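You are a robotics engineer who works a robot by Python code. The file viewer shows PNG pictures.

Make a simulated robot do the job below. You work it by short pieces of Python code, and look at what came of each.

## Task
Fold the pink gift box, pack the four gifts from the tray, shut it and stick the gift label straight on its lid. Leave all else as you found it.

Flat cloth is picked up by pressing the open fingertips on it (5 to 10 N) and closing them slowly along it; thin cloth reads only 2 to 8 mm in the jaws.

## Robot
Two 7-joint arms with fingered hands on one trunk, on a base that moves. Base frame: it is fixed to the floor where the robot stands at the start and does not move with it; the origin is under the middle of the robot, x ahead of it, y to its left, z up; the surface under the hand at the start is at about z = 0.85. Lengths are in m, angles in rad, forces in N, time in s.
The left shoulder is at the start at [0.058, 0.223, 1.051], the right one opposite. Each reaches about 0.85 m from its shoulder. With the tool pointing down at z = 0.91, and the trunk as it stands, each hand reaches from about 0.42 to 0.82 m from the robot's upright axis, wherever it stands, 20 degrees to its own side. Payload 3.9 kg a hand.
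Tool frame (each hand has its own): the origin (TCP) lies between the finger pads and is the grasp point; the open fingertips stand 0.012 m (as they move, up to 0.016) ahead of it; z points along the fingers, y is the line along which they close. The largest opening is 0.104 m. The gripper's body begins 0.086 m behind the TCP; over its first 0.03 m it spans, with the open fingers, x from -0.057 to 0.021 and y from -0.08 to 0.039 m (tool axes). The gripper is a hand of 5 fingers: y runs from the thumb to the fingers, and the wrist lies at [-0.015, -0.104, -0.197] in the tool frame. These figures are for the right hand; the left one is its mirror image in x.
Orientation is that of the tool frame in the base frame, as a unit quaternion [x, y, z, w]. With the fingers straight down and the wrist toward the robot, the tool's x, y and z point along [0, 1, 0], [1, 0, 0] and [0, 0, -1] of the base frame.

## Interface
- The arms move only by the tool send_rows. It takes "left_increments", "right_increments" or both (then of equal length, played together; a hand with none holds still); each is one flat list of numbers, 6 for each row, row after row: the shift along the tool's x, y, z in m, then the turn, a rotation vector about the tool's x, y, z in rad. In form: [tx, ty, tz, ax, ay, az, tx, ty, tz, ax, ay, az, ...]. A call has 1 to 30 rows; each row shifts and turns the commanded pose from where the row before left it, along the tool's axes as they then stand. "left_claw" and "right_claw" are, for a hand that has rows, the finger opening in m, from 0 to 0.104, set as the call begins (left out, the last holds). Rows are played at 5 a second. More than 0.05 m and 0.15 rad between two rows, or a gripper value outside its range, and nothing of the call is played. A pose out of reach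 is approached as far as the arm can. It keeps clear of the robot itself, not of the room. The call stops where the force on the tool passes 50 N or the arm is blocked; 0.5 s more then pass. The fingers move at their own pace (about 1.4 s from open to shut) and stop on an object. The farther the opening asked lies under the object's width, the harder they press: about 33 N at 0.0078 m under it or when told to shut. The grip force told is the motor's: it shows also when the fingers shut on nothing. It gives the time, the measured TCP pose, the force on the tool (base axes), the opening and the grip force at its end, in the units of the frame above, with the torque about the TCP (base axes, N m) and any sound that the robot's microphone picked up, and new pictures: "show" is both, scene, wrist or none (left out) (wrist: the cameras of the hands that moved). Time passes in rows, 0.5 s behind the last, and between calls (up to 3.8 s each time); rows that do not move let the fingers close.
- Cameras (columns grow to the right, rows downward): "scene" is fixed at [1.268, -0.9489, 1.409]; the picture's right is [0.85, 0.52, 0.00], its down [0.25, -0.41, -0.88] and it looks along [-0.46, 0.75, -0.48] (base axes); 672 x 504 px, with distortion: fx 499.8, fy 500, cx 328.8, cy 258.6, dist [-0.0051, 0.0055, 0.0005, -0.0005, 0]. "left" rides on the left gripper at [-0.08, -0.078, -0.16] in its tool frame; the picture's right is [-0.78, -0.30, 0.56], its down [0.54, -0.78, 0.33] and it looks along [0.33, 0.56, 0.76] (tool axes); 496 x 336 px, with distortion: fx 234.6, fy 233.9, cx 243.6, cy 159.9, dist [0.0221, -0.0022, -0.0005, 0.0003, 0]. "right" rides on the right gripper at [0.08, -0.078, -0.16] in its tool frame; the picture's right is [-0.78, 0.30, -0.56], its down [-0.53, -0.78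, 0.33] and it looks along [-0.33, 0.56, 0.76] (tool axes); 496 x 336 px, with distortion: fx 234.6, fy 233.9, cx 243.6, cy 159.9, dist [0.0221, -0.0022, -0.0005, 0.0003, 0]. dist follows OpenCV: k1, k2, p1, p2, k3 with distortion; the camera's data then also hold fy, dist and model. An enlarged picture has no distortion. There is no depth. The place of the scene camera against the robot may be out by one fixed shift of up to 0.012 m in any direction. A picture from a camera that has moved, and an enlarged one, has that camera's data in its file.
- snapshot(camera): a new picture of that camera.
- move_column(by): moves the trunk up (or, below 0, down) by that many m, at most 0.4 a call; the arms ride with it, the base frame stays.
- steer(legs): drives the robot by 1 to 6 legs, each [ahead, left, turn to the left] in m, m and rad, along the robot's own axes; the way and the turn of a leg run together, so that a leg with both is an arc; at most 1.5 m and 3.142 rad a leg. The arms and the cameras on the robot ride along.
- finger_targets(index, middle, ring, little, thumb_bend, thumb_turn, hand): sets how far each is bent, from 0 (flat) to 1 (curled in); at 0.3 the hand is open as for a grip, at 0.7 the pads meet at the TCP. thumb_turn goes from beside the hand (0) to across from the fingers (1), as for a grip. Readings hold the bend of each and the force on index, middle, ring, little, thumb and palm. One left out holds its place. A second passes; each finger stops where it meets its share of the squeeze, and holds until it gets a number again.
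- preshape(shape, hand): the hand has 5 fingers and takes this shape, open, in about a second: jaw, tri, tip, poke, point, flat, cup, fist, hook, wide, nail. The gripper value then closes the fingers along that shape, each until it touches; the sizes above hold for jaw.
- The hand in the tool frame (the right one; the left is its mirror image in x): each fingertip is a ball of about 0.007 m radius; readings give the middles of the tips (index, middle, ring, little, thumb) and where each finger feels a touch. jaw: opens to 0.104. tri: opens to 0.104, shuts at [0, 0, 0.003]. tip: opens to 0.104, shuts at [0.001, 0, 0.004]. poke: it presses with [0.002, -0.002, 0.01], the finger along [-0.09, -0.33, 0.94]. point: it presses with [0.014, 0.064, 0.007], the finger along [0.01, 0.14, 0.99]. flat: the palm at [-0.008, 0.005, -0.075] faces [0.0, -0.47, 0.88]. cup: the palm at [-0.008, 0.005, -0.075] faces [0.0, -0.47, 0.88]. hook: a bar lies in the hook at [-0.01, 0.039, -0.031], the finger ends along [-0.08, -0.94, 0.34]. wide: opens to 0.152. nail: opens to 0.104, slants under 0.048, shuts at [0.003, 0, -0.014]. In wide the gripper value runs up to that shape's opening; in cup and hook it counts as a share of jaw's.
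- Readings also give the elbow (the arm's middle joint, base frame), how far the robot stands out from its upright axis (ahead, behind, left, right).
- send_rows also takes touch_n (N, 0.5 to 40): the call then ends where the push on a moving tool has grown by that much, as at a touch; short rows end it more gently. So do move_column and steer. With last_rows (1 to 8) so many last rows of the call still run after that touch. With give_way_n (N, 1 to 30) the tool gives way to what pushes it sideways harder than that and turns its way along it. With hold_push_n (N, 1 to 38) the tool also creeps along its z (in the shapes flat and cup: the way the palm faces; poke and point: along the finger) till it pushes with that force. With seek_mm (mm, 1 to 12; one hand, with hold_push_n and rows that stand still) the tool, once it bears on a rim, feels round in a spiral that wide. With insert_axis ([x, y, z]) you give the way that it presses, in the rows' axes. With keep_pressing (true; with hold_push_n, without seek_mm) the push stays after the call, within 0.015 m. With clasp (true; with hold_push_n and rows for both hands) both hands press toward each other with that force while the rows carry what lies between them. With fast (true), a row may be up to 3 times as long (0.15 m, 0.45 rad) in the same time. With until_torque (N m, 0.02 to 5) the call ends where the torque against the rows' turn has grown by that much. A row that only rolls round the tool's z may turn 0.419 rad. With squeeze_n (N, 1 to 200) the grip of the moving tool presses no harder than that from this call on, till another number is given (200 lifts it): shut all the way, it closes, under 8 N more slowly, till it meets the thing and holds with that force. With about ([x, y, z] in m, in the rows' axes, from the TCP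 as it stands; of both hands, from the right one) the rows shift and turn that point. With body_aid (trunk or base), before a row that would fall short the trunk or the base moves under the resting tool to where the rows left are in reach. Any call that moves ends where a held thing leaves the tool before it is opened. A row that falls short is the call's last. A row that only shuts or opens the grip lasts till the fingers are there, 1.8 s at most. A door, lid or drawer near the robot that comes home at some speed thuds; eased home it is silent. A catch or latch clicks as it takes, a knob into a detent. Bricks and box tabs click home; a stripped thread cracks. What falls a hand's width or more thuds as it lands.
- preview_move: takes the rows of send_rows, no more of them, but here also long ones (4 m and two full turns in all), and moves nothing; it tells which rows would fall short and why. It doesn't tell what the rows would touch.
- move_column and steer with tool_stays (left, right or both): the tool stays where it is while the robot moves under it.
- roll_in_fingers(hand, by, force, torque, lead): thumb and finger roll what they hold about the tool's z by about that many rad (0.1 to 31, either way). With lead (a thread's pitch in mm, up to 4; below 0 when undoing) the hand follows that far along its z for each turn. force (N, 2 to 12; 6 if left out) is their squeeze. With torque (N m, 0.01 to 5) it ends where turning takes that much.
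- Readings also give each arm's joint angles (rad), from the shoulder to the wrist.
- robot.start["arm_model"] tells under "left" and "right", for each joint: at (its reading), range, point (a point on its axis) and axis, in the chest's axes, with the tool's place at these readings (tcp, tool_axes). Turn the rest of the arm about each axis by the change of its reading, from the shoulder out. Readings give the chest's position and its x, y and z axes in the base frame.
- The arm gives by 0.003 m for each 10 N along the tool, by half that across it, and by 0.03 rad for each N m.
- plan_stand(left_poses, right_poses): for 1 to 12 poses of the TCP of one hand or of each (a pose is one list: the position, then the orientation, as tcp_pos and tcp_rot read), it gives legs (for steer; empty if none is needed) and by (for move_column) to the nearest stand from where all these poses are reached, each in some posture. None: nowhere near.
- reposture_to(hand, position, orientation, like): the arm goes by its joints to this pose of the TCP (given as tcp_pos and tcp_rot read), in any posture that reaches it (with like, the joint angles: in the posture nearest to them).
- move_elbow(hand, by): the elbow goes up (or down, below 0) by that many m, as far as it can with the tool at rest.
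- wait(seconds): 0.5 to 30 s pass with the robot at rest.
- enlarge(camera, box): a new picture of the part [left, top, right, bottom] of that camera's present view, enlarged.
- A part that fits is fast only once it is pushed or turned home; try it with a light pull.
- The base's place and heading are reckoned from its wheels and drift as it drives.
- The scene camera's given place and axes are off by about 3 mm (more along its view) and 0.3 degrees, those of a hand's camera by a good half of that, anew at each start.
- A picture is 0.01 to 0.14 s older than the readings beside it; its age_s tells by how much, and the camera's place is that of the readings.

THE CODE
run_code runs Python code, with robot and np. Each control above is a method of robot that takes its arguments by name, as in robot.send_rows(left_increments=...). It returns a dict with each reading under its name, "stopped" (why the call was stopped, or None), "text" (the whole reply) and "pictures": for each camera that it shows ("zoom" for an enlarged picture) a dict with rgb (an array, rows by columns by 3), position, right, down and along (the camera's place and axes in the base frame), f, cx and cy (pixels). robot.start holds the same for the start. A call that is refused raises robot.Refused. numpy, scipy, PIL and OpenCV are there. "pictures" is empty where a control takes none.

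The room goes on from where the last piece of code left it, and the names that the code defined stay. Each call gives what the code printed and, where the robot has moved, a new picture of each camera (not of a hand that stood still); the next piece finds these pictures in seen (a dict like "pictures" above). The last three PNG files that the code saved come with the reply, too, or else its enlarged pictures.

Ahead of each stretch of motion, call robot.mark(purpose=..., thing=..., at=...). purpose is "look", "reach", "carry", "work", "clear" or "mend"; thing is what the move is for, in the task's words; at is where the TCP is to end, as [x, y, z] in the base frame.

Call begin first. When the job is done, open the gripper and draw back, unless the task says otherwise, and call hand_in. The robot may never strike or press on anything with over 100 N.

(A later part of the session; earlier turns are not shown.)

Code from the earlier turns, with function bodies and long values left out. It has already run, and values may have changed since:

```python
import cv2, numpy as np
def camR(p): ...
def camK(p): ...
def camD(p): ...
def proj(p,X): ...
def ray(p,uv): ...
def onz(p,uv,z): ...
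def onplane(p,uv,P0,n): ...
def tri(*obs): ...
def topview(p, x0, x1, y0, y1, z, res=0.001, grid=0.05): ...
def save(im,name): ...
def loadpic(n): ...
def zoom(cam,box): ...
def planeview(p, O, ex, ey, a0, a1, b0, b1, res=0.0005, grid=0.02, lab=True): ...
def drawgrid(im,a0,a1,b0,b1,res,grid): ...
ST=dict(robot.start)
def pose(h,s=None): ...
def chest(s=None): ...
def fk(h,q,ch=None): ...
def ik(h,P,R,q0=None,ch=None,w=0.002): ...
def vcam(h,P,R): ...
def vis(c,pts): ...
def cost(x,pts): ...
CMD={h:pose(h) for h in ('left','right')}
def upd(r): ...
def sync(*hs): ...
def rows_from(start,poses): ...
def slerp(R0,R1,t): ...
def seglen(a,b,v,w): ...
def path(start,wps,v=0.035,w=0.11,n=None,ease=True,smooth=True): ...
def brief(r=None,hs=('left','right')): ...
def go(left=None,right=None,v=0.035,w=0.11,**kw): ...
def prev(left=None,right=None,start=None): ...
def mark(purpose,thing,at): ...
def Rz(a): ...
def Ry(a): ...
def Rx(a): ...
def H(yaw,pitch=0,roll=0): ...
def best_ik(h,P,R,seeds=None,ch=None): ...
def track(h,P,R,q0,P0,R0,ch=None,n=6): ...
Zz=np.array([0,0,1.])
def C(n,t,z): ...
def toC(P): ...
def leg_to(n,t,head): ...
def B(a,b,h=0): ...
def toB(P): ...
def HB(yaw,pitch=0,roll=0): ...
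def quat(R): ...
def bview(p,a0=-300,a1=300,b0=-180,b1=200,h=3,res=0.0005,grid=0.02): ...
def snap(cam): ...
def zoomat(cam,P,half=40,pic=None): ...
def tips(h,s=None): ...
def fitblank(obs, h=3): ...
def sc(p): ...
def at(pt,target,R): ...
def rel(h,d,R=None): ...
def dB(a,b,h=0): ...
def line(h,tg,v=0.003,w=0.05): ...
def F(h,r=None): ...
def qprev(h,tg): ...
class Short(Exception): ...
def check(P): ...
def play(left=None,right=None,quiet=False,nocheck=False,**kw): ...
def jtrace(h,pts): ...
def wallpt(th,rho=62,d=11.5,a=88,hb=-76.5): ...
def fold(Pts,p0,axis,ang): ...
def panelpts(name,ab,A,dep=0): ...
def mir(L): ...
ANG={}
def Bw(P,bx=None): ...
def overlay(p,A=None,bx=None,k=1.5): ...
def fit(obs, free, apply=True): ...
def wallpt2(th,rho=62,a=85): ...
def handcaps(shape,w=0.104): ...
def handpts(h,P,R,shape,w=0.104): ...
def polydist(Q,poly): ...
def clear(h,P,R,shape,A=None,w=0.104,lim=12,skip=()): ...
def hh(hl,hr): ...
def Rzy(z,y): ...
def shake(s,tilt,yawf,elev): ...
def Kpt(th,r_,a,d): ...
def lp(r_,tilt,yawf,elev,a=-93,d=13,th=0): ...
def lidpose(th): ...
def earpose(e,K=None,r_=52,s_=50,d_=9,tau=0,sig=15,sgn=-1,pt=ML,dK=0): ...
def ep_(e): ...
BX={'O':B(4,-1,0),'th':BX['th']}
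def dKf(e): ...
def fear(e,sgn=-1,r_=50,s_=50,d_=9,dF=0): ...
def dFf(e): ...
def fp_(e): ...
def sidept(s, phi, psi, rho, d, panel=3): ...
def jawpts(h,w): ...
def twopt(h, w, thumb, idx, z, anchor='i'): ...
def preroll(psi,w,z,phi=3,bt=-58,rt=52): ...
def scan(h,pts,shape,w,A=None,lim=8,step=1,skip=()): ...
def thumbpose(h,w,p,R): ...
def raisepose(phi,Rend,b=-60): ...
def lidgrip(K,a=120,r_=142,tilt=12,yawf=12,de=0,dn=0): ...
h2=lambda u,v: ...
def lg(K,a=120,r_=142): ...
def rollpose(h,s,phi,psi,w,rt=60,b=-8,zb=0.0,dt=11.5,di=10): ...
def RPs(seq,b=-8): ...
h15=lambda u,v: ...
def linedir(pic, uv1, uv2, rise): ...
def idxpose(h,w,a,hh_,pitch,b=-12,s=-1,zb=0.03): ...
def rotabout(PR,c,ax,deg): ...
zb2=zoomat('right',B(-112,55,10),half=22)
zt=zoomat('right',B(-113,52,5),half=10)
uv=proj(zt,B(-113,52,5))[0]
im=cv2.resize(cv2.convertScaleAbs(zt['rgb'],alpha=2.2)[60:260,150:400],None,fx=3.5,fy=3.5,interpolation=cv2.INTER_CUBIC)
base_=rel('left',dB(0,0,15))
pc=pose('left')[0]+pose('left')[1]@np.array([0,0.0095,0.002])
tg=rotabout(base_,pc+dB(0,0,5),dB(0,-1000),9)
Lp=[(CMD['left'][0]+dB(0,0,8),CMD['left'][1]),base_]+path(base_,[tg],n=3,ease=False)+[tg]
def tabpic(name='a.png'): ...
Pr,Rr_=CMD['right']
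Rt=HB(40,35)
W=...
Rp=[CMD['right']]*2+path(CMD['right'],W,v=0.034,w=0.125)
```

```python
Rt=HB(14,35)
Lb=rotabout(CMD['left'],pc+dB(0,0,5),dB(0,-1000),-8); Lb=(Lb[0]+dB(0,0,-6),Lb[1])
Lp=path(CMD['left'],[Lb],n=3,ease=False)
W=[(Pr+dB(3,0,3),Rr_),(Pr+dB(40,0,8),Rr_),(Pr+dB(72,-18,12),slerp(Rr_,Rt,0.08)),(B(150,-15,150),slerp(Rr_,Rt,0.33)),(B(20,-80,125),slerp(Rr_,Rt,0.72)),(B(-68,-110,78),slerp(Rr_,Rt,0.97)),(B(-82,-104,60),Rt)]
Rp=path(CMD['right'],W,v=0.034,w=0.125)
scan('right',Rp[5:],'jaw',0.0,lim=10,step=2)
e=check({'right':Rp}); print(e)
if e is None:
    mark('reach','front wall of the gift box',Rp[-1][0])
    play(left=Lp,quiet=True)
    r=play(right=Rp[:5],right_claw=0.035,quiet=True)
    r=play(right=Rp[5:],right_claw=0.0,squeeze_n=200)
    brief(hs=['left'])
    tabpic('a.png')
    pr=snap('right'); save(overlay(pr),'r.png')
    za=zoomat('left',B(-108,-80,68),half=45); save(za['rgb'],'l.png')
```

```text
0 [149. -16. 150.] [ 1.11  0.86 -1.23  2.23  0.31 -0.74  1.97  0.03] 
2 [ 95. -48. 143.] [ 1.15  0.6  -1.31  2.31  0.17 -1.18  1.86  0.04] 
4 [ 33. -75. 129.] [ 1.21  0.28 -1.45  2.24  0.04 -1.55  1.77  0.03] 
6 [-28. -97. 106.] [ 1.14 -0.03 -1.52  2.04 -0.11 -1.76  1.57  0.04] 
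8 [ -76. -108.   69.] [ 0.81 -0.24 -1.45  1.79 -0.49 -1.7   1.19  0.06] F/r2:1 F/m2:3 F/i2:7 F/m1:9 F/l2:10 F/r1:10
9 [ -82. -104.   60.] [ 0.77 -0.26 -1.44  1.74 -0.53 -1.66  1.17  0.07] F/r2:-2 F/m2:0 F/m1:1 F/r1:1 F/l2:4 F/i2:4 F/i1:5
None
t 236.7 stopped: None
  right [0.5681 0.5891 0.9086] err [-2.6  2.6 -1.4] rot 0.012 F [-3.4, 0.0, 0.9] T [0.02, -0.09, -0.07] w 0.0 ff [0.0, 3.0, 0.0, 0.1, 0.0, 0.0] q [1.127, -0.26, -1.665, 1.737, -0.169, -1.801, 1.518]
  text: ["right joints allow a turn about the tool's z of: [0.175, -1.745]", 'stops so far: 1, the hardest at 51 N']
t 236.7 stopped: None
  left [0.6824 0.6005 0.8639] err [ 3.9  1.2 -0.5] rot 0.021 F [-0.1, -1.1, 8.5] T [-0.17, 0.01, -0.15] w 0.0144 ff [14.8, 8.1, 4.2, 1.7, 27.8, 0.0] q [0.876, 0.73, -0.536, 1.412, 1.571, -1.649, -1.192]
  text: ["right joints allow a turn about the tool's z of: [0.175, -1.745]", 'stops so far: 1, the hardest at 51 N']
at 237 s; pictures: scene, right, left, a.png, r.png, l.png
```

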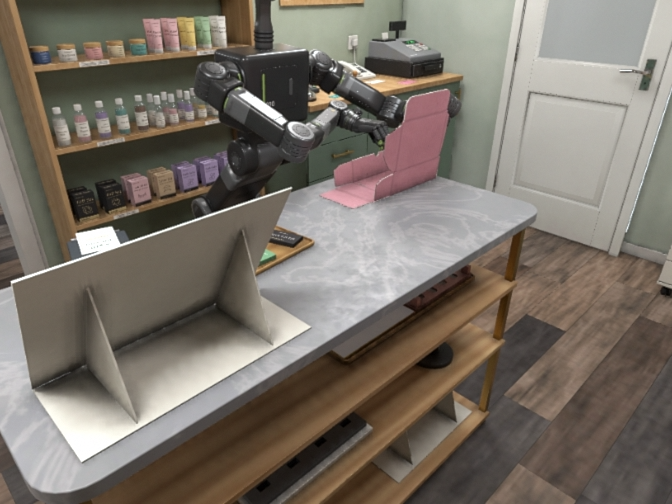

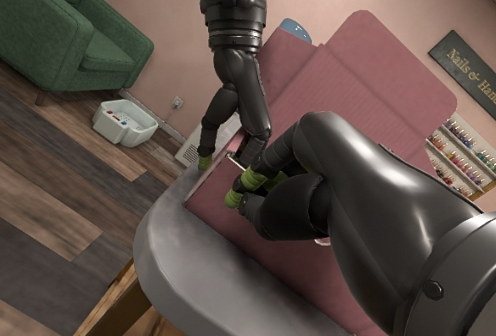

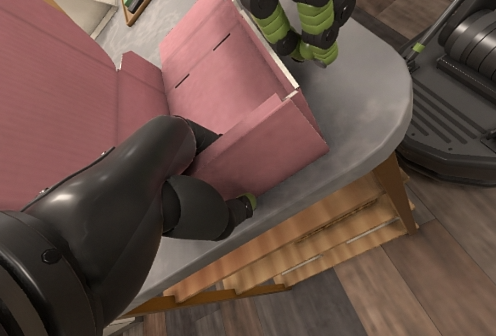

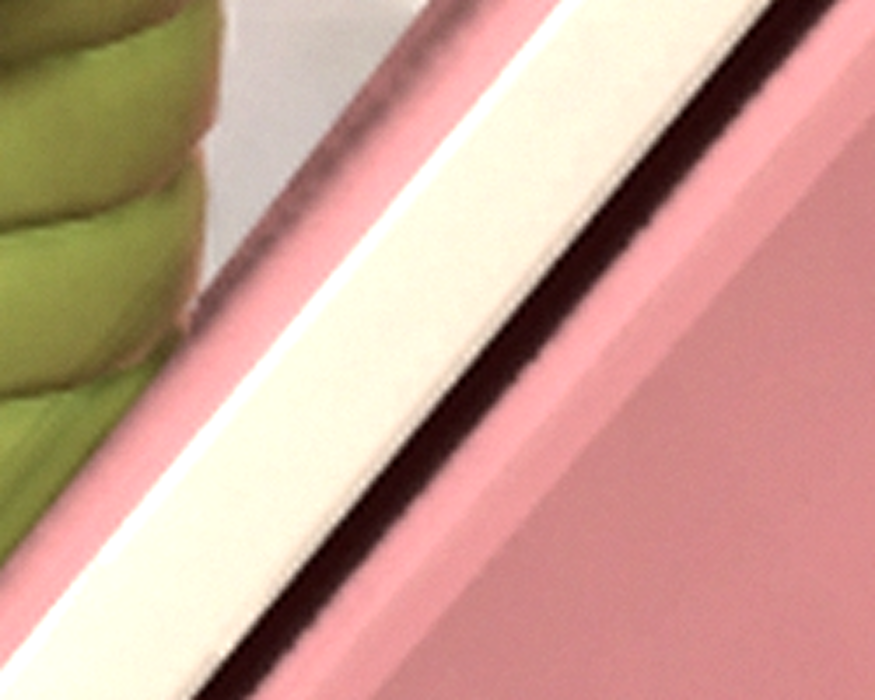

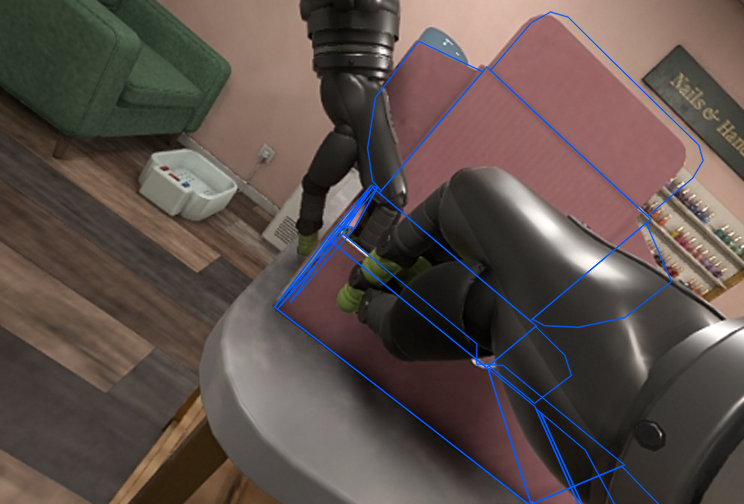

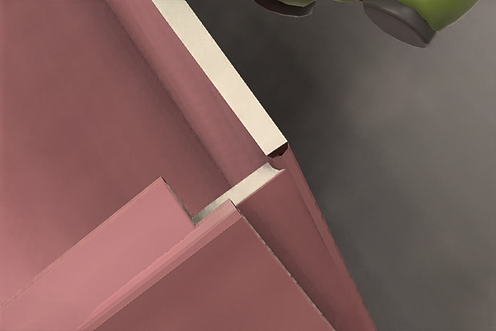

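```python
zc0=zoomat('right',B(-116,-76,72),half=16); save(cv2.convertScaleAbs(zc0['rgb'],alpha=1.8),'a.png')
tg=rel('right',dB(0,11,0))
mark('work','front wall of the gift box',tg[0])
try: r=play(right=path(CMD['right'],[tg],n=4,ease=False))
except Short as e: print(e)
brief(hs=['left']); print(F('right'),F('left'),ST['right_touch'],ST['left_touch'])
zc=zoomat('right',B(-116,-76,72),half=16); save(cv2.convertScaleAbs(zc['rgb'],alpha=1.8),'b.png')
za=zoomat('left',B(-108,-80,68),half=45); save(za['rgb'],'l.png')
```

```text
t 238.5 stopped: None
  right [0.5768 0.5875 0.9089] err [-4.5  4.  -1.1] rot 0.01 F [-7.7, 1.7, 1.6] T [-0.08, -0.11, -0.11] w 0.0 ff [0.0, 7.8, 1.2, 0.1, 0.2, 0.0] q [1.037, -0.246, -1.59, 1.724, -0.267, -1.756, 1.412]
  text: ["right joints allow a turn about the tool's z of: [0.175, -2.967]", 'stops so far: 1, the hardest at 51 N']
t 238.5 stopped: None
  left [0.6852 0.6004 0.8645] err [6.7 1.1 0.1] rot 0.024 F [8.1, -1.9, 7.2] T [-0.11, 0.06, 0.09] w 0.0143 ff [17.0, 7.6, 2.6, 0.1, 26.7, 0.0] q [0.88, 0.73, -0.534, 1.408, 1.567, -1.646, -1.187]
  text: ["right joints allow a turn about the tool's z of: [0.175, -2.967]", 'stops so far: 1, the hardest at 51 N']
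[ 0.4 -7.9  1.6] [-0.3  8.3  7.2] [None, [-0.0167, 0.0206, -0.0027], [-0.0266, 0.0193, -0.0077], None, None] [[-0.0074, 0.016, 0.0031], [0.0103, 0.0152, 0.0033], [0.0268, 0.0139, -0.0007], None, [0.0006, 0.0051, 0.0018]]
at 239 s; pictures: scene, right, a.png, b.png, l.png
```

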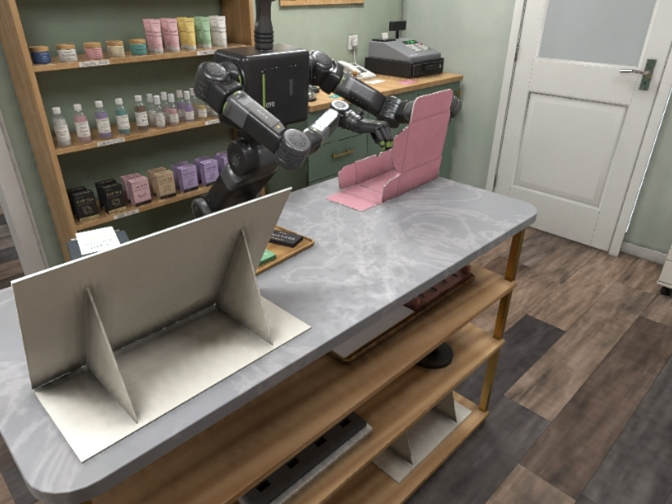

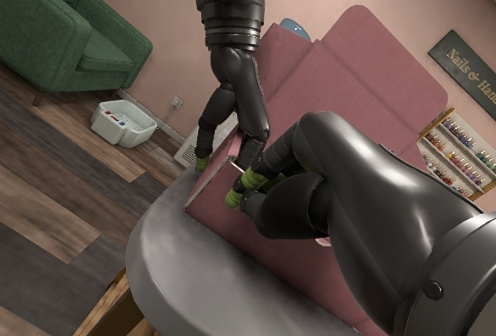

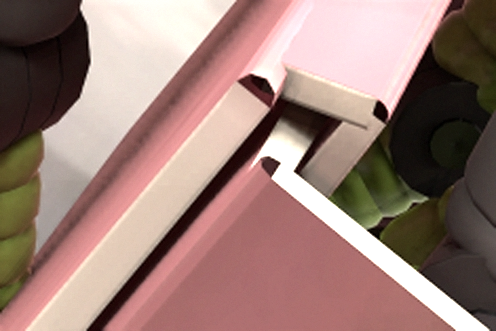

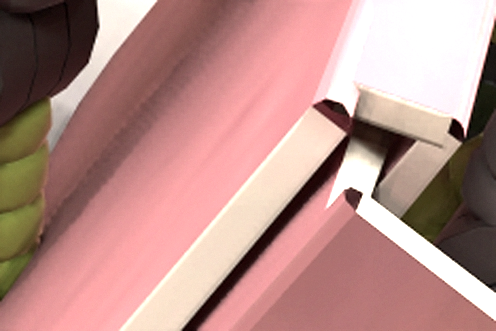

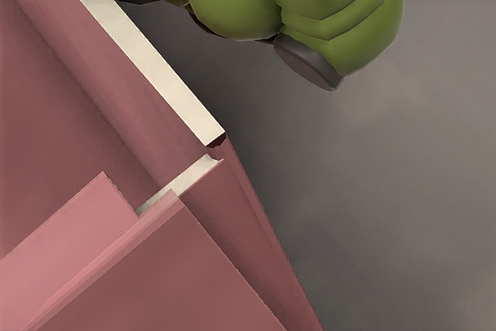

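```python
print(toB(np.array(zc0['position'])), zc0['f'])
# cross-section from the picture before the push
Pb=lambda uv,b: toB(onplane(zc0,uv,B(0,b,0),dB(0,1000))).round(1)
for nm,uv,b in (('outer top out',(238,82),-78),('outer top in',(272,107),-78),('outer low out',(25,331),-78),('outer low in',(88,331),-78),('bridge top L',(287,66),-74.5),('bridge bot L',(281,97),-74.5),('bridge top R',(373,100),-74.5),('bridge bot R',(367,126),-74.5),('inner top in',(341,122),-74.5),('inner top out',(386,124),-74.5),('inner low in',(300,172),-74.5),('inner low out',(330,195),-74.5),('F top a',(278,165),-85),('F top b',(480,331),-85)):
    print(nm,Pb(uv,b))
save(planeview(zc0,B(0,-75,0),dB(1000,0),Zz,-0.135,-0.095,0.055,0.092,res=0.00005,grid=0.005)*1,'a.png')
zs=sc(zoomat('scene',B(60,60,30),half=90)); save(overlay(zs,k=1),'s.png')
```

```text
[-125.1554 -276.3686  146.4   ] 3516.5
outer top out [[-120.4  -78.    76.3]]
outer top in [[-117.9  -78.    76.4]]
outer low out [[-120.6  -78.    54.9]]
outer low in [[-117.6  -78.    57.5]]
bridge top L [[-118.7  -74.5   77.8]]
bridge bot L [[-117.7  -74.5   76. ]]
bridge top R [[-113.4  -74.5   79.6]]
bridge bot R [[-112.6  -74.5   78.1]]
inner top in [[-114.   -74.5   77.2]]
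inner top out [[-111.8  -74.5   79. ]]
inner low in [[-113.9  -74.5   73.1]]
inner low out [[-111.6  -74.5   73.2]]
F top a [[-115.7  -85.    76.4]]
F top b [[-100.5  -85.    76.4]]
at 239 s; pictures: a.png, s.png
```

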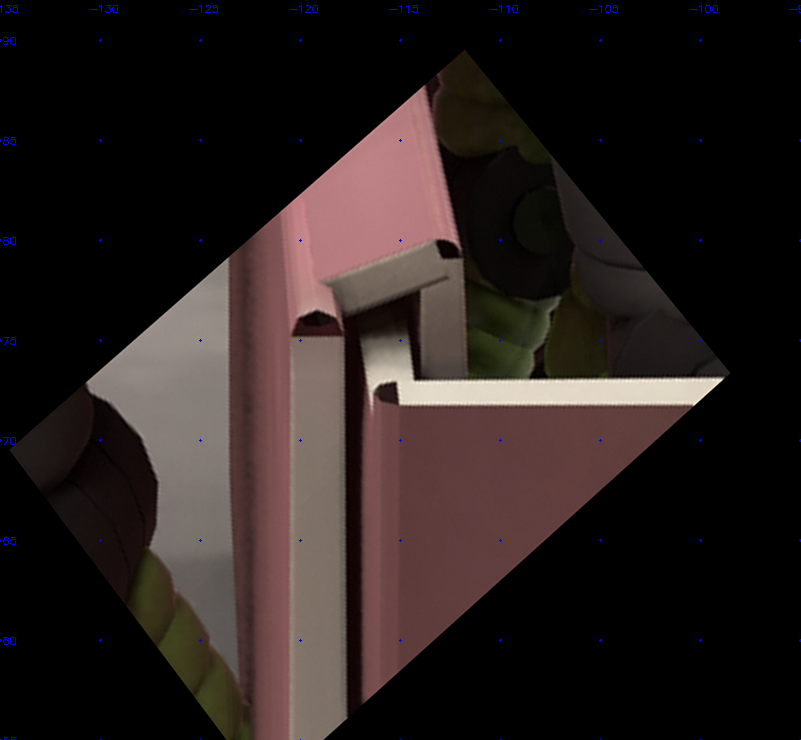

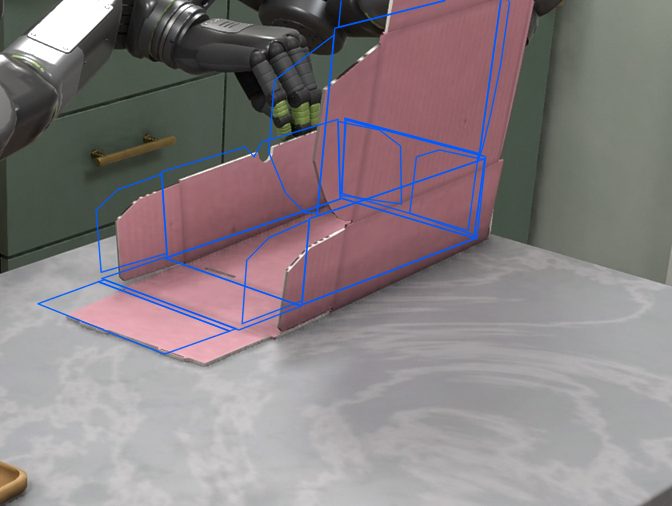

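```python
ANG.update(L2=68.5,L3=111)
obs=[(zs,(68,317),'R3',(270.5,-72)),(zs,(205,361),'R3',(270.5,72)),(zs,(503,158),'K',(-116,150),3),(zs,(119,217),'eFR',(188,-133),1.5),(zs,(280,332),'eKR',(188,80),1.5),(zs,(220,272),'base',(112.7,-40.7)),(zc,(332,118),'L1',(-192,-78),1.5),(za,(217,140),'F',(-116,-151),1.5),(za,(172,191),'L1',(-193,-78),1.5)]
A,bx=fit(obs,['K','eFR','eKR','pose'])
print(BX,toC(BX['O']))
pr=snap('right')
Pb=lambda uv,b: toB(onplane(zc,uv,B(0,b,0),dB(0,1000))).round(1)
print('ridge',Pb((455,125),-74.5),'outer',Pb((331,112),-78))
print([np.round(toB(p),1) for p in tips('left')])
def vpose(R_,w,p): return at(np.array([-0.0025,w/2+0.007,0.005]),B(*p),R_)
for R_ in (HB(0,10),HB(5,20),HB(15,10),HB(10,0),HB(20,20)):
    g=vpose(R_,0.016,(-115,-62,86)); print(hh((*pose('left'),'jaw',0.012),(*g,'jaw',0.016)),clear('right',*g,'jaw',None,0.016,lim=6),jtrace('right',path(CMD['right'],[g],n=6))[-1].round(2),check({'right':[g]}))
```

```text
fit {'K': 85.0, 'eFR': -3.5, 'eKR': -0.6} [-2.3 15.2  4.5] res [1.8 2.6 1.7 2.4 0.2 1.7 1.7 1.7 2. ]
{'O': array([0.6643, 0.4778, 0.85  ]), 'th': np.float64(-10.986638927477678)} [0.5246 0.628  0.85  ]
ridge [[-111.9  -74.5   79.3]] outer [[-118.6  -78.    76.4]]
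[array([-104.8,  -11.3,   11.3]), array([-104.9,    7. ,   11.6]), array([-103.6,   23.1,   16. ]), array([-102.2,   38.5,   27.6]), array([-124. ,   -3. ,   14.6])]
(24, 'palm', 'm1') F/t2:-2 eFL/t2:1 eFL/i2:4 L1/i2:2 L1/t2:5 L2/m2:0 L2/i2:1 L3/m2:0 [ 1.57 -0.4  -1.59  1.36  0.69 -1.66  1.68  0.51] None
(27, 'palm', 'm1') F/t2:-6 eFL/t2:-3 eFL/i2:4 L1/i2:2 L1/t2:4 L2/m2:0 L2/i2:1 L3/m2:0 [ 1.46 -0.36 -1.61  1.49  0.41 -1.69  1.64  0.15] None
(19, 'palm', 'r1') F/t2:-2 eFL/t2:3 eFL/i2:4 L1/i2:2 L2/m2:0 L2/i2:1 L3/m2:0 [ 1.56 -0.28 -1.58  1.5   0.68 -1.5   1.5   0.08] None
(17, 'palm', 'r1') F/t2:3 eFL/i2:4 L1/i2:2 L2/m2:0 L2/i2:1 L3/m2:0 [ 1.65 -0.33 -1.58  1.33  0.94 -1.48  1.48  0.13] None
(21, 'palm', 'r1') F/t2:-7 eFL/t2:2 eFL/i2:4 L1/i2:2 L2/m2:0 L2/i2:1 L3/m2:-1 L3/i2:6 L3/t2:6 [ 1.4  -0.22 -1.56  1.64  0.36 -1.51  1.43  0.05] None
at 239 s; pictures: scene
```

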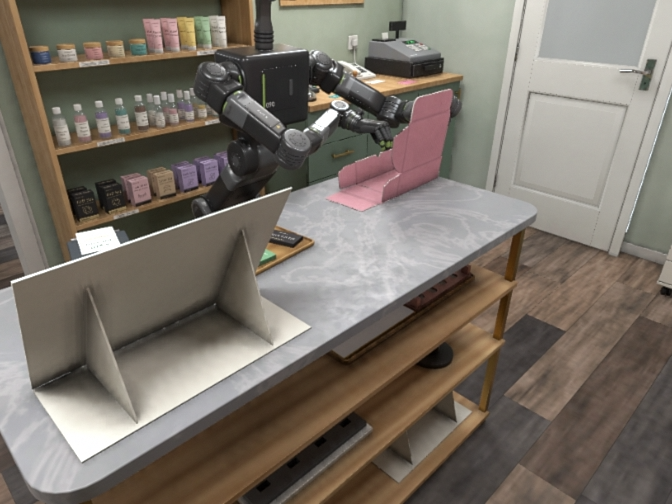

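```python
MR=np.array([-0.011,0.0245,0.004]); Rv=HB(16,11)
hv=at(MR,B(-111.5,-57,93),Rv)
P,R=CMD['right']
W=[(P+dB(0,-20,8),R),(B(-95,-108,92),slerp(R,Rv,0.5)),at(MR,B(-109,-64,100),Rv),hv]
Rp=path(CMD['right'],W,v=0.016,w=0.1)
scan('right',Rp,'jaw',0.035,lim=6); print(hh((*pose('left'),'jaw',0.012),(*hv,'jaw',0.035)))
mark('reach','top of the left wall of the gift box',hv[0])
try: r=play(right=Rp,right_claw=0.035)
except Short as e: print(e)
print([np.round(toB(p),1) for p in tips('right')])
zc=zoomat('right',B(-112,-65,84),half=28); save(cv2.convertScaleAbs(zc['rgb'],alpha=1.6),'b.png')
za=zoomat('left',B(-112,-62,84),half=45); save(za['rgb'],'l.png')
```

```text
0 [ -88. -109.   61.] [ 0.88 -0.24 -1.49  1.74 -0.43 -1.71  1.26  0.06] F/i2:-7 F/m2:-7 F/r2:-6 F/l2:5 F/m1:5 F/i1:6
1 [ -88. -121.   67.] [ 0.77 -0.26 -1.44  1.77 -0.53 -1.7   1.16  0.07] F/m2:2 F/r2:2 F/i2:5
2 [ -90. -119.   77.] [ 0.83 -0.28 -1.39  1.78 -0.39 -1.73  1.12  0.09] F/m2:3 F/i2:5 F/r2:6
3 [ -94. -111.   89.] [ 1.04 -0.28 -1.41  1.75 -0.1  -1.78  1.24  0.09] 
4 [ -99. -104.   95.] [ 1.34 -0.26 -1.5   1.7   0.3  -1.72  1.46  0.07] 
5 [-109.  -96.   99.] [ 1.51 -0.27 -1.56  1.61  0.56 -1.6   1.52  0.07] 
6 [-114.  -88.   97.] [ 1.57 -0.28 -1.58  1.55  0.68 -1.51  1.52  0.08] 
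7 [-115.  -84.   92.] [ 1.58 -0.28 -1.6   1.53  0.68 -1.49  1.52  0.08] L2/m2:3 L3/m2:5
(19, 'palm', 'r2')
t 241.6 stopped: None
  right [0.6004 0.6088 0.9411] err [-3.5  1.9 -1.2] rot 0.016 F [-0.6, -0.1, -0.1] T [0.0, 0.01, -0.02] w 0.0363 ff [0.0, 0.0, 0.0, 0.0, 0.0, 0.0] q [1.295, -0.311, -1.37, 1.524, 0.403, -1.648, 1.269]
  text: ["right joints allow a turn about the tool's z of: [0.349, -2.094]", 'stops so far: 1, the hardest at 51 N']
[array([-129.1,  -64.1,   90.9]), array([-112.5,  -60.4,   91.7]), array([-97.1, -56.1,  95.3]), array([-82.3, -52.9, 107.1]), array([-109. , -110.9,   83.8])]
at 242 s; pictures: scene, right, b.png, l.png
```

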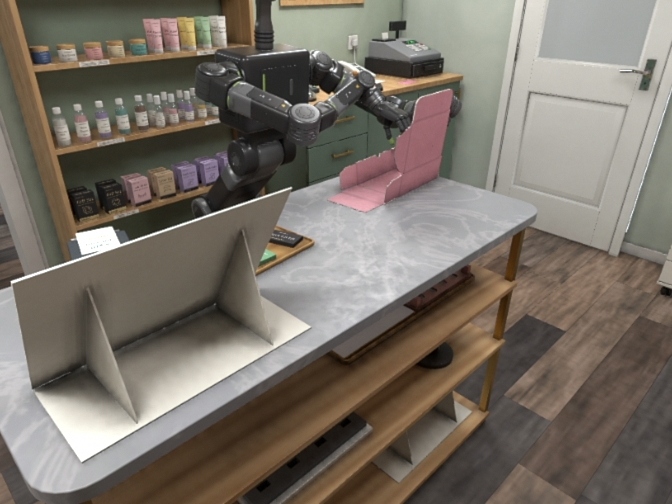

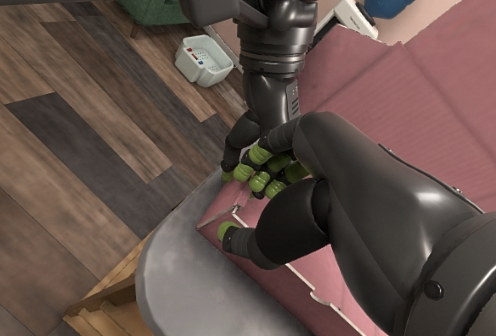

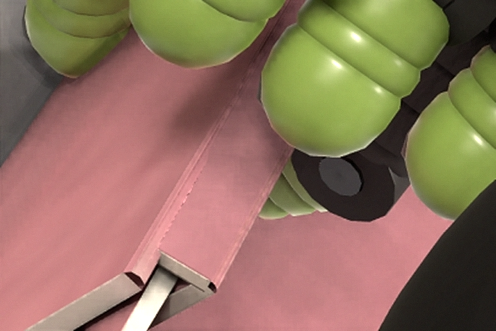

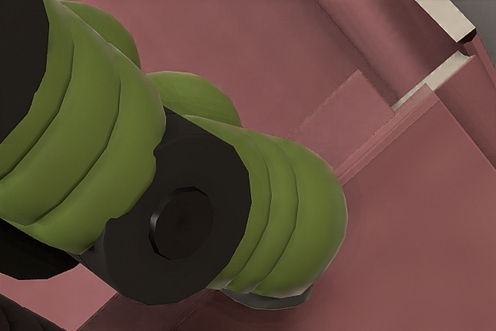

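```python
print(toB(np.array(zc['position'])))
# ridge line (centre of the rounded inner edge) seen at h=79.3
for uv in ((208,285),(270,165)): print('ridge',toB(onz(zc,uv,0.85+0.0793)).round(1))
print('ridge at b=-74.5',toB(onplane(zc,(207,288),B(0,-74.5,0),dB(0,1000))).round(1))
print('tip uv',proj(zc,tips('right')[1]), 'seen', toB(onplane(zc,(322,98),tips('right')[1],dB(0,1000))).round(1))
```

```text
[-163.7314 -208.8     234.6   ]
ridge [[-107.6  -76.4   79.3]]
ridge [[-108.5  -58.2   79.3]]
ridge at b=-74.5 [[-106.5  -74.5   76.6]]
tip uv [[308.6332 107.6434]] seen [[-112.6  -60.4   94. ]]
at 242 s; pictures: none, as the robot has not moved
```

```python
P,R=CMD['right']
Rp=[(P+dB(3,0,0),R),(P+dB(4.2,1,-2),R),(P+dB(4.2,1,-7),R),(P+dB(4.2,1,-13),R),(P+dB(4.2,1,-19),R),(P+dB(4.2,1,-24),R),(P+dB(4.2,1,-24),R)]
mark('work','top of the left wall of the gift box',Rp[-1][0])
try: r=play(right=Rp)
except Short as e: print(e)
brief(hs=['left']); print(F('right'),F('left'),ST['right_touch'],ST['left_touch'])
print([np.round(toB(p),1) for p in tips('right')])
zc=zoomat('right',B(-112,-65,84),half=28); save(cv2.convertScaleAbs(zc['rgb'],alpha=1.6),'b.png')
```

```text
t 243.5 stopped: None
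  right [0.6041 0.6066 0.9335] err [ 0.   4.  15.2] rot 0.025 F [0.0, -1.1, 30.5] T [-0.32, -0.71, 0.0] w 0.0368 ff [0.0, 30.1, 0.1, 0.0, 0.0, 0.1] q [1.424, -0.279, -1.517, 1.534, 0.506, -1.56, 1.422]
  text: ["right joints allow a turn about the tool's z of: [0.349, -2.094]", 'stops so far: 1, the hardest at 51 N']
t 243.5 stopped: None
  left [0.6835 0.6015 0.8637] err [ 5.   2.2 -0.7] rot 0.02 F [6.4, 0.7, 6.3] T [-0.14, 0.03, 0.13] w 0.0136 ff [22.2, 6.4, 2.7, 0.0, 27.8, 0.1] q [0.874, 0.731, -0.534, 1.41, 1.569, -1.646, -1.189]
  text: ["right joints allow a turn about the tool's z of: [0.349, -2.094]", 'stops so far: 1, the hardest at 51 N']
[ 1.1  0.2 30.5] [-1.9  6.1  6.3] [None, [-0.0116, 0.0214, 0.0101], None, None, None] [[-0.0087, 0.0167, 0.0048], [0.0105, 0.0136, 0.0024], [0.0269, 0.0121, 0.0004], None, [0.0002, 0.0062, 0.0013]]
[array([-127.7,  -60.1,   84.3]), array([-111.4,  -58.3,   86.5]), array([-95.7, -52.2,  88.8]), array([-80.8, -49.5, 100.6]), array([-108.1, -106.8,   74.8])]
at 244 s; pictures: scene, right, b.png
```

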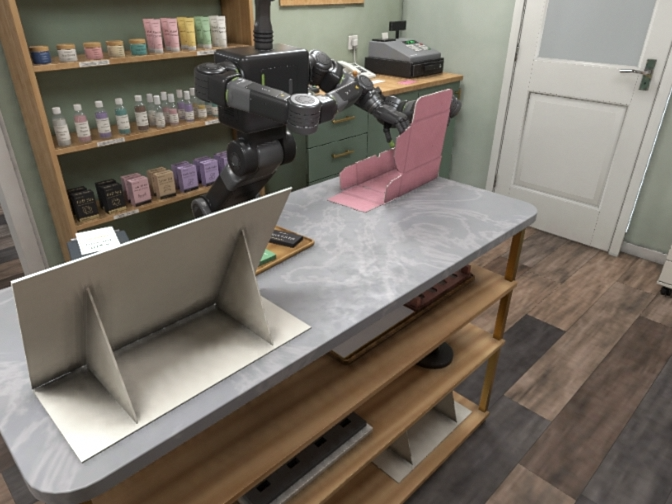

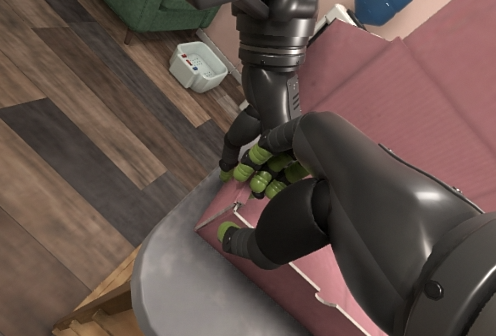

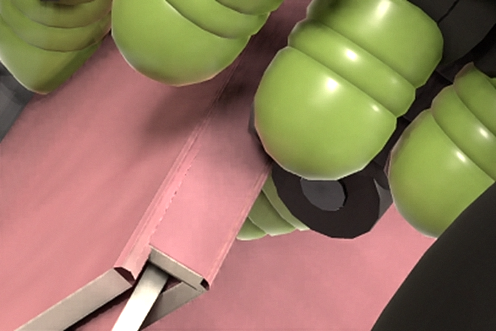

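```python
Rp=path(CMD['right'],[rel('right',dB(0.5,0,-7))],n=3,ease=False); Rp+=[Rp[-1]]*3
pc=pose('left')[0]+pose('left')[1]@np.array([0,0.0095,0.002])
tg=rotabout(CMD['left'],pc,dB(0,-1000),-5); tg=(tg[0]+dB(0,3.5,-5),tg[1])
Lp=path(CMD['left'],[tg],n=4,ease=False)
try: r=play(right=Rp,left=Lp)
except Short as e: print(e)
print(F('right'),F('left'),ST['right_touch'],ST['left_touch'])
print([np.round(toB(p),1) for p in tips('right')]); print([np.round(toB(p),1) for p in tips('left')])
zc=zoomat('right',B(-110,-76,76),half=16); save(planeview(zc,B(0,-76,0),dB(1000,0),Zz,-0.125,-0.095,0.060,0.090,res=0.00005,grid=0.005),'a.png')
```

```text
t 245.1 stopped: None
  left [0.6833 0.5993 0.8647] err [1.4 0.9 4.8] rot 0.012 F [0.4, 1.9, 15.1] T [-0.34, 0.17, 0.1] w 0.0141 ff [28.0, 5.5, 2.2, 0.0, 29.5, 0.1] q [0.916, 0.712, -0.581, 1.407, 1.508, -1.67, -1.152]
  right [0.6013 0.6057 0.9341] err [-2.7  3.6 22.8] rot 0.045 F [-2.0, -4.6, 41.8] T [-0.38, -1.08, -0.11] w 0.0367 ff [0.1, 42.2, 0.1, 0.1, 0.1, 0.1] q [1.419, -0.279, -1.527, 1.539, 0.483, -1.56, 1.433]
  text: ["left joints allow a turn about the tool's z of: [2.094, -1.047]", "right joints allow a turn about the tool's z of: [0.349, -2.094]", 'stops so far: 1, the hardest at 51 N']
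[ 4.9 -1.1 41.8] [-1.9  0.  15.1] [None, [-0.0107, 0.0234, 0.0114], None, None, None] [[-0.0087, 0.0174, 0.0072], [0.0112, 0.0127, 0.0029], [0.0266, 0.0107, 0.0006], None, [-0.0001, 0.0039, 0.0005]]
[array([-126.2,  -62.7,   85.4]), array([-109.9,  -58.8,   86.9]), array([-94.1, -54.9,  90. ]), array([-79.2, -52.5, 101.7]), array([-106.8, -109.2,   74.9])]
[array([-105.1,  -13.4,   11.9]), array([-104.2,    5.6,   11.2]), array([-104.4,   20.7,   14.9]), array([-100.4,   36.8,   26.1]), array([-123. ,   -4.8,   13.2])]
at 245 s; pictures: scene, left, a.png
```

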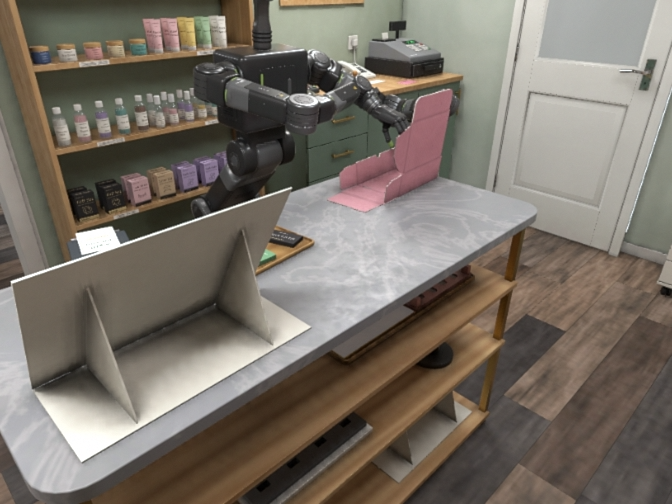

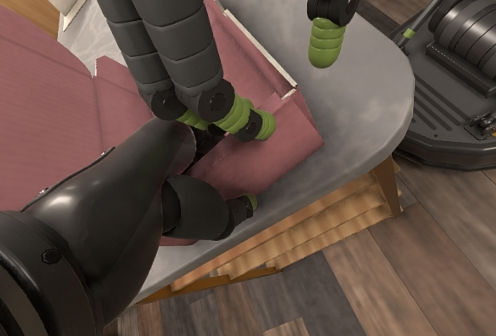

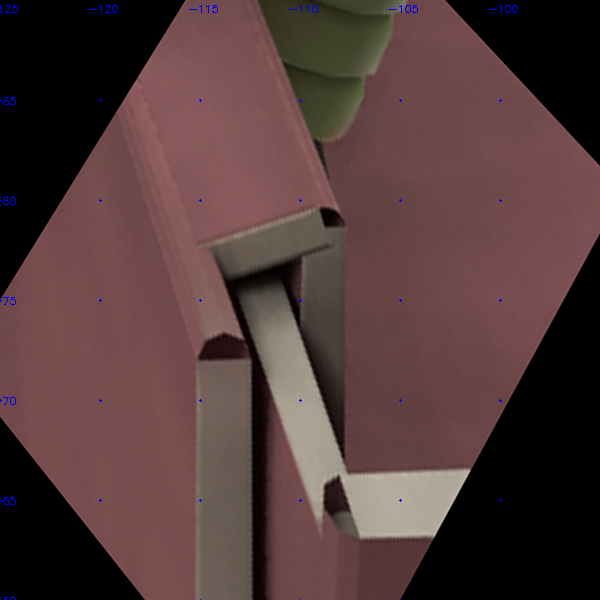

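```python
pc=pose('left')[0]+pose('left')[1]@np.array([0,0.0095,0.002])
tg=rotabout(CMD['left'],pc,dB(0,-1000),6); tg=(tg[0]+dB(-11,0,11),tg[1])
Lp=path(CMD['left'],[tg],n=5,ease=False); Lp+=[Lp[-1]]*2
Rp=path(CMD['right'],[rel('right',dB(0,0,6))],n=3,ease=False)
mark('work','left inner wall tabs of the gift box',tg[0])
try: r=play(right=Rp,left=Lp)
except Short as e: print(e)
print(F('right'),F('left'),ST['right_touch'],ST['left_touch'])
print([np.round(toB(p),1) for p in tips('right')]); print([np.round(toB(p),1) for p in tips('left')])
zc=zoomat('right',B(-110,-76,76),half=16); save(planeview(zc,B(0,-76,0),dB(1000,0),Zz,-0.125,-0.095,0.060,0.090,res=0.00005,grid=0.005),'a.png')
```

```text
t 246.9 stopped: None
  left [0.6864 0.6084 0.8638] err [ 2.4 -0.5 -6.3] rot 0.025 F [-0.2, -5.7, -0.1] T [0.0, -0.03, 0.19] w 0.0129 ff [20.4, 7.2, 2.2, 0.0, 24.0, 0.0] q [0.876, 0.733, -0.529, 1.377, 1.583, -1.658, -1.218]
  right [0.602  0.6067 0.9327] err [-2.   4.6 15.4] rot 0.031 F [0.0, 0.3, 31.4] T [-0.23, -0.8, 0.08] w 0.0357 ff [0.0, 31.6, 0.0, 0.0, 0.1, 0.1] q [1.429, -0.278, -1.527, 1.541, 0.508, -1.553, 1.435]
  text: ["left joints allow a turn about the tool's z of: [1.92, -1.571]", "right joints allow a turn about the tool's z of: [0.349, -2.094]", 'stops so far: 1, the hardest at 51 N']
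[-0.3 -0.1 31.4] [ 5.6  0.9 -0.1] [None, [-0.011, 0.0231, 0.0125], None, None, None] [[-0.0077, 0.0182, 0.0036], [0.0102, 0.0154, 0.0026], [0.0271, 0.0119, -0.001], None, [0.0, 0.0071, 0.0003]]
[array([-127.5,  -62.2,   83.7]), array([-111.6,  -58.9,   84.1]), array([-95.5, -54.2,  88.1]), array([-80.6, -51.5,  99.9]), array([-107.7, -108.8,   73.8])]
[array([-110.3,  -12. ,   10.8]), array([-111.9,    6.2,   11.4]), array([-113.4,   23.5,   15.8]), array([-110.1,   37.8,   26.8]), array([-129.3,   -4.9,   13.5])]
at 247 s; pictures: scene, left, a.png
```

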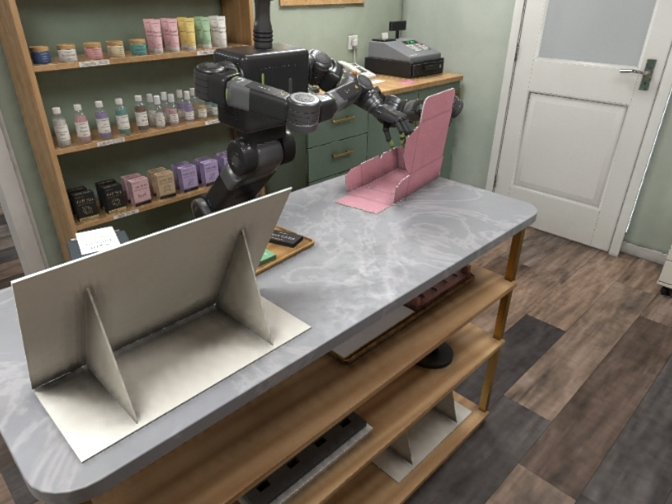

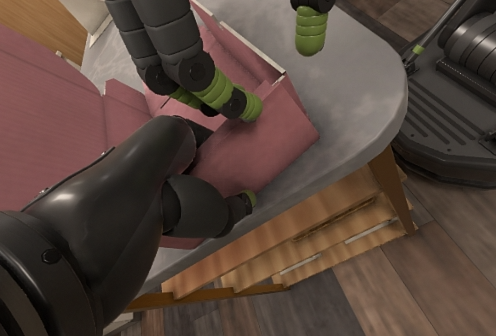

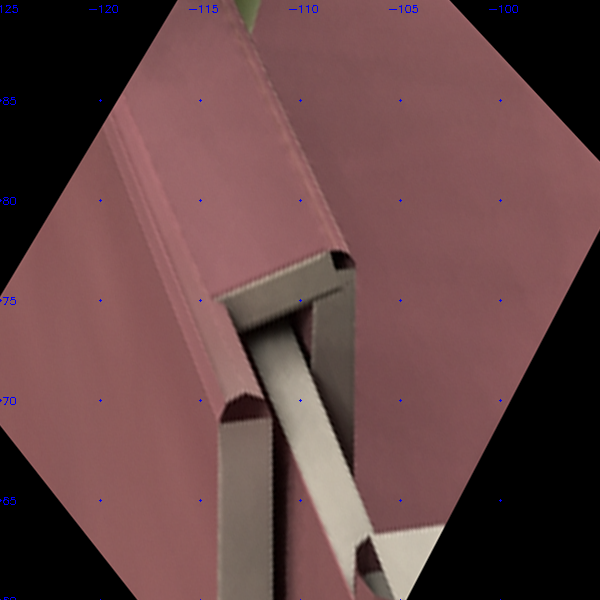

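```python
zs=sc(zoomat('scene',B(60,60,30),half=90)); save(overlay(zs,k=1),'s.png')
pr=snap('right'); save(cv2.resize(pr['rgb'],None,fx=2,fy=2,interpolation=cv2.INTER_CUBIC),'r.png')
zs3=sc(zoomat('scene',B(-108,-55,15),half=14)); save(cv2.convertScaleAbs(zs3['rgb'],alpha=1.6),'a.png')
```

```text
at 247 s; pictures: s.png, r.png, a.png
```

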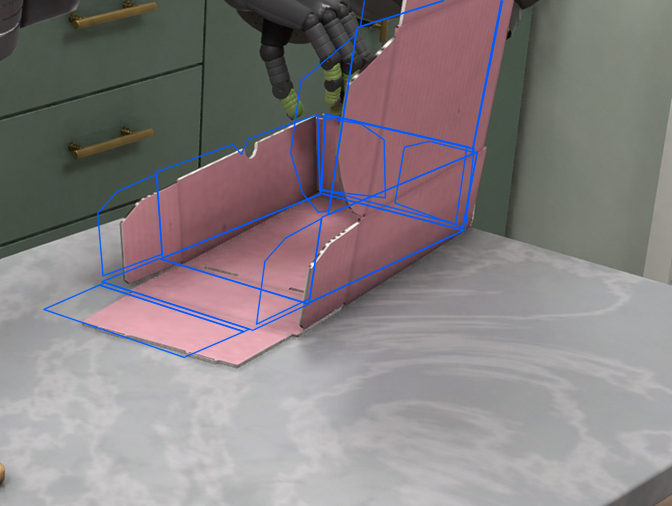

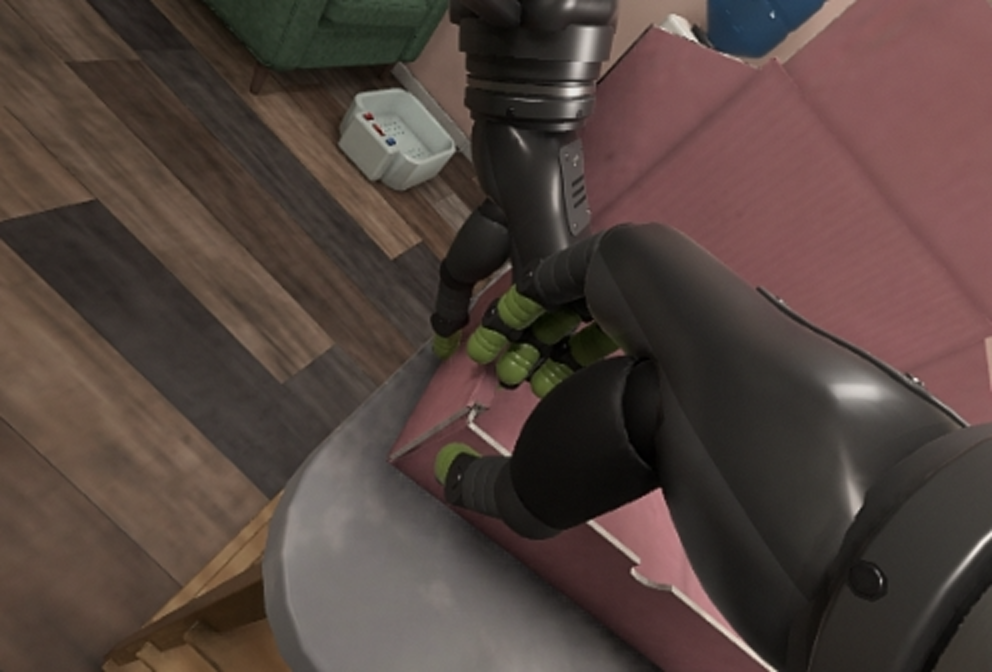

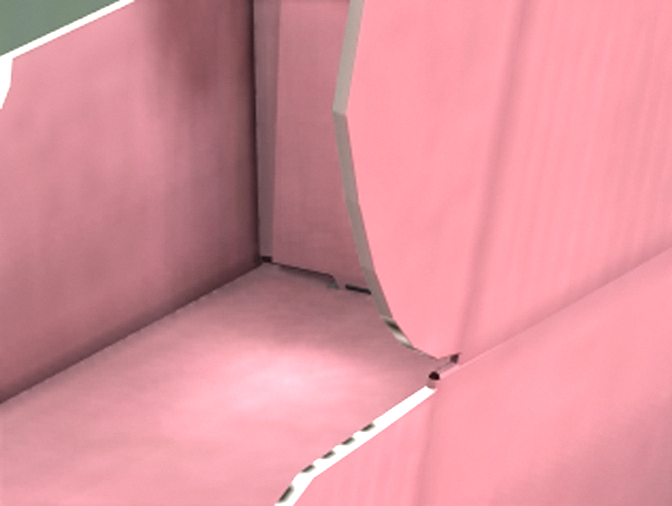

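```python
obs=[(zs,(82,322),'R3',(270.5,-72)),(zs,(238,363),'R3',(270.5,72)),(zs,(486,147),'K',(-116,150),3),(zs,(123,221),'eFR',(188,-133),1.5),(zs,(303,329),'eKR',(188,80),1.5),(zs,(221,271),'base',(112.7,-40.7)),(pr,h2(474,425),'F',(-116,-151),1.5),(pr,h2(391,460),'L1',(-119,-78),3),(pr,h2(638,564),'F',(-11,-151),1.5),(zs,(358,222),'K',(116,150),1.5),(zs,(179,181),'F',(116,-151),1.5)]
A,bx=fit(obs,['K','F','eFR','eKR','pose'])
print(BX,toC(BX['O']),toC(B(-121,78,0)),toC(B(-121,-78,0)))
Pt=onz(zs3,(335,288),0.853); print(toB(Pt))
zs4=sc(zoomat('scene',Pt,half=4)); print(zs4['f']); save(cv2.convertScaleAbs(zs4['rgb'],alpha=1.6),'a.png')
print([np.round(toB(p),1) for p in tips('right')]); print([np.round(toB(p),1) for p in tips('left')])
Rl=pose('left')[1]; print('left y',(Rl[:,1]@dB(1000,0)),(Rl[:,1]@dB(0,1000)),Rl[2,1])
Rl=pose('right')[1]; print('right y',(Rl[:,1]@dB(1000,0)),(Rl[:,1]@dB(0,1000)),Rl[2,1])
```

```text
fit {'K': 84.3, 'F': 84.7, 'eFR': -4.9, 'eKR': -1.2} [-4.9  9.9  6.7] res [0.9 2.1 1.3 1.1 0.3 1.9 0.7 2.6 3.  2.3 3.3]
{'O': array([0.6749, 0.4807, 0.85  ]), 'th': np.float64(-4.2968944223970045)} [0.5342 0.6335 0.85  ] [0.5897 0.7663 0.85  ] [0.4362 0.7389 0.85  ]
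[[-117.3876  -54.7972    3.    ]]
7749.0
[array([-130.2,  -57.4,   83.7]), array([-114. ,  -55.9,   84.1]), array([-97.4, -53.1,  88.1]), array([-82.2, -52.2,  99.9]), array([-115.9, -105.9,   73.8])]
[array([-107.2,   -9.5,   10.8]), array([-106.6,    8.8,   11.4]), array([-106.1,   26.2,   15.8]), array([-101.2,   40. ,   26.8]), array([-125.2,   -0.2,   13.5])]
left y 0.9808396715369705 -0.1926584505742511 0.028918163177778823
right y -0.16404708370197124 0.961410075622001 0.22086018387517686
at 247 s; pictures: a.png
```

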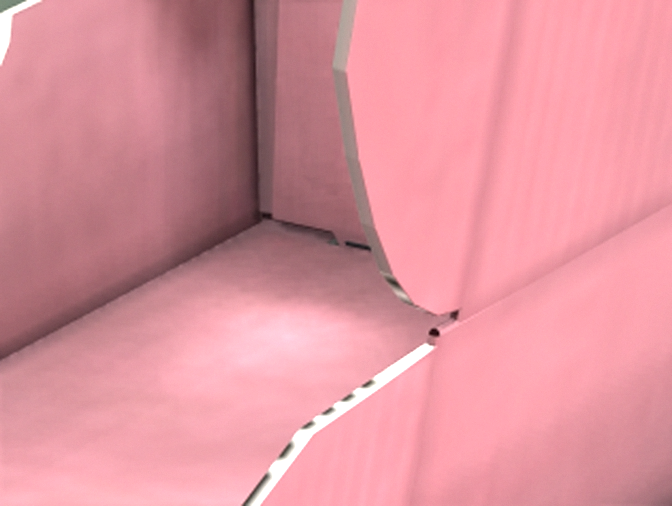

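```python
d_=CMD['left'][1][:,1].copy(); d_[2]=0; d_/=np.linalg.norm(d_)
tg=(CMD['left'][0]+d_*0.0185+np.array([0,0,-0.003]),CMD['left'][1])
Lp=path(CMD['left'],[tg],n=5,ease=False)
Rp=path(CMD['right'],[rel('right',dB(0,0,6))],n=3,ease=False)
mark('mend','gift box',tg[0])
try: r=play(right=Rp,left=Lp)
except Short as e: print(e)
print(F('right'),F('left'),ST['right_touch'],ST['left_touch'])
zs=sc(zoomat('scene',B(60,60,30),half=90)); save(overlay(zs,k=1),'s.png')
pr=snap('right'); save(cv2.resize(pr['rgb'],None,fx=2,fy=2,interpolation=cv2.INTER_CUBIC),'r.png')
```

```text
t 248.3 stopped: None
  left [0.682  0.5936 0.8637] err [ 3.   2.5 -3.4] rot 0.025 F [1.2, 4.3, -0.1] T [0.01, -0.03, -0.02] w 0.0126 ff [14.2, 5.8, 3.8, 0.5, 29.0, 0.0] q [0.876, 0.714, -0.538, 1.403, 1.566, -1.646, -1.183]
  right [0.6039 0.6053 0.9344] err [-0.1  3.2 11.1] rot 0.014 F [-1.2, -2.2, 22.1] T [-0.22, -0.52, -0.1] w 0.0361 ff [0.0, 21.8, 0.1, 0.0, 0.1, 0.0] q [1.431, -0.276, -1.518, 1.538, 0.524, -1.56, 1.428]
  text: ["left joints allow a turn about the tool's z of: [2.094, -1.222]", "right joints allow a turn about the tool's z of: [0.349, -2.094]", 'stops so far: 1, the hardest at 51 N']
[ 2.3 -1.  22.1] [-4.4  0.9 -0.1] [None, [-0.0113, 0.0221, 0.0108], None, None, None] [[-0.0081, 0.0137, 0.0033], [0.0103, 0.0144, 0.0024], [0.0272, 0.0129, 0.0], [0.0417, 0.0131, -0.011], [0.0011, 0.004, 0.0011]]
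at 248 s; pictures: scene, left, s.png, r.png
```

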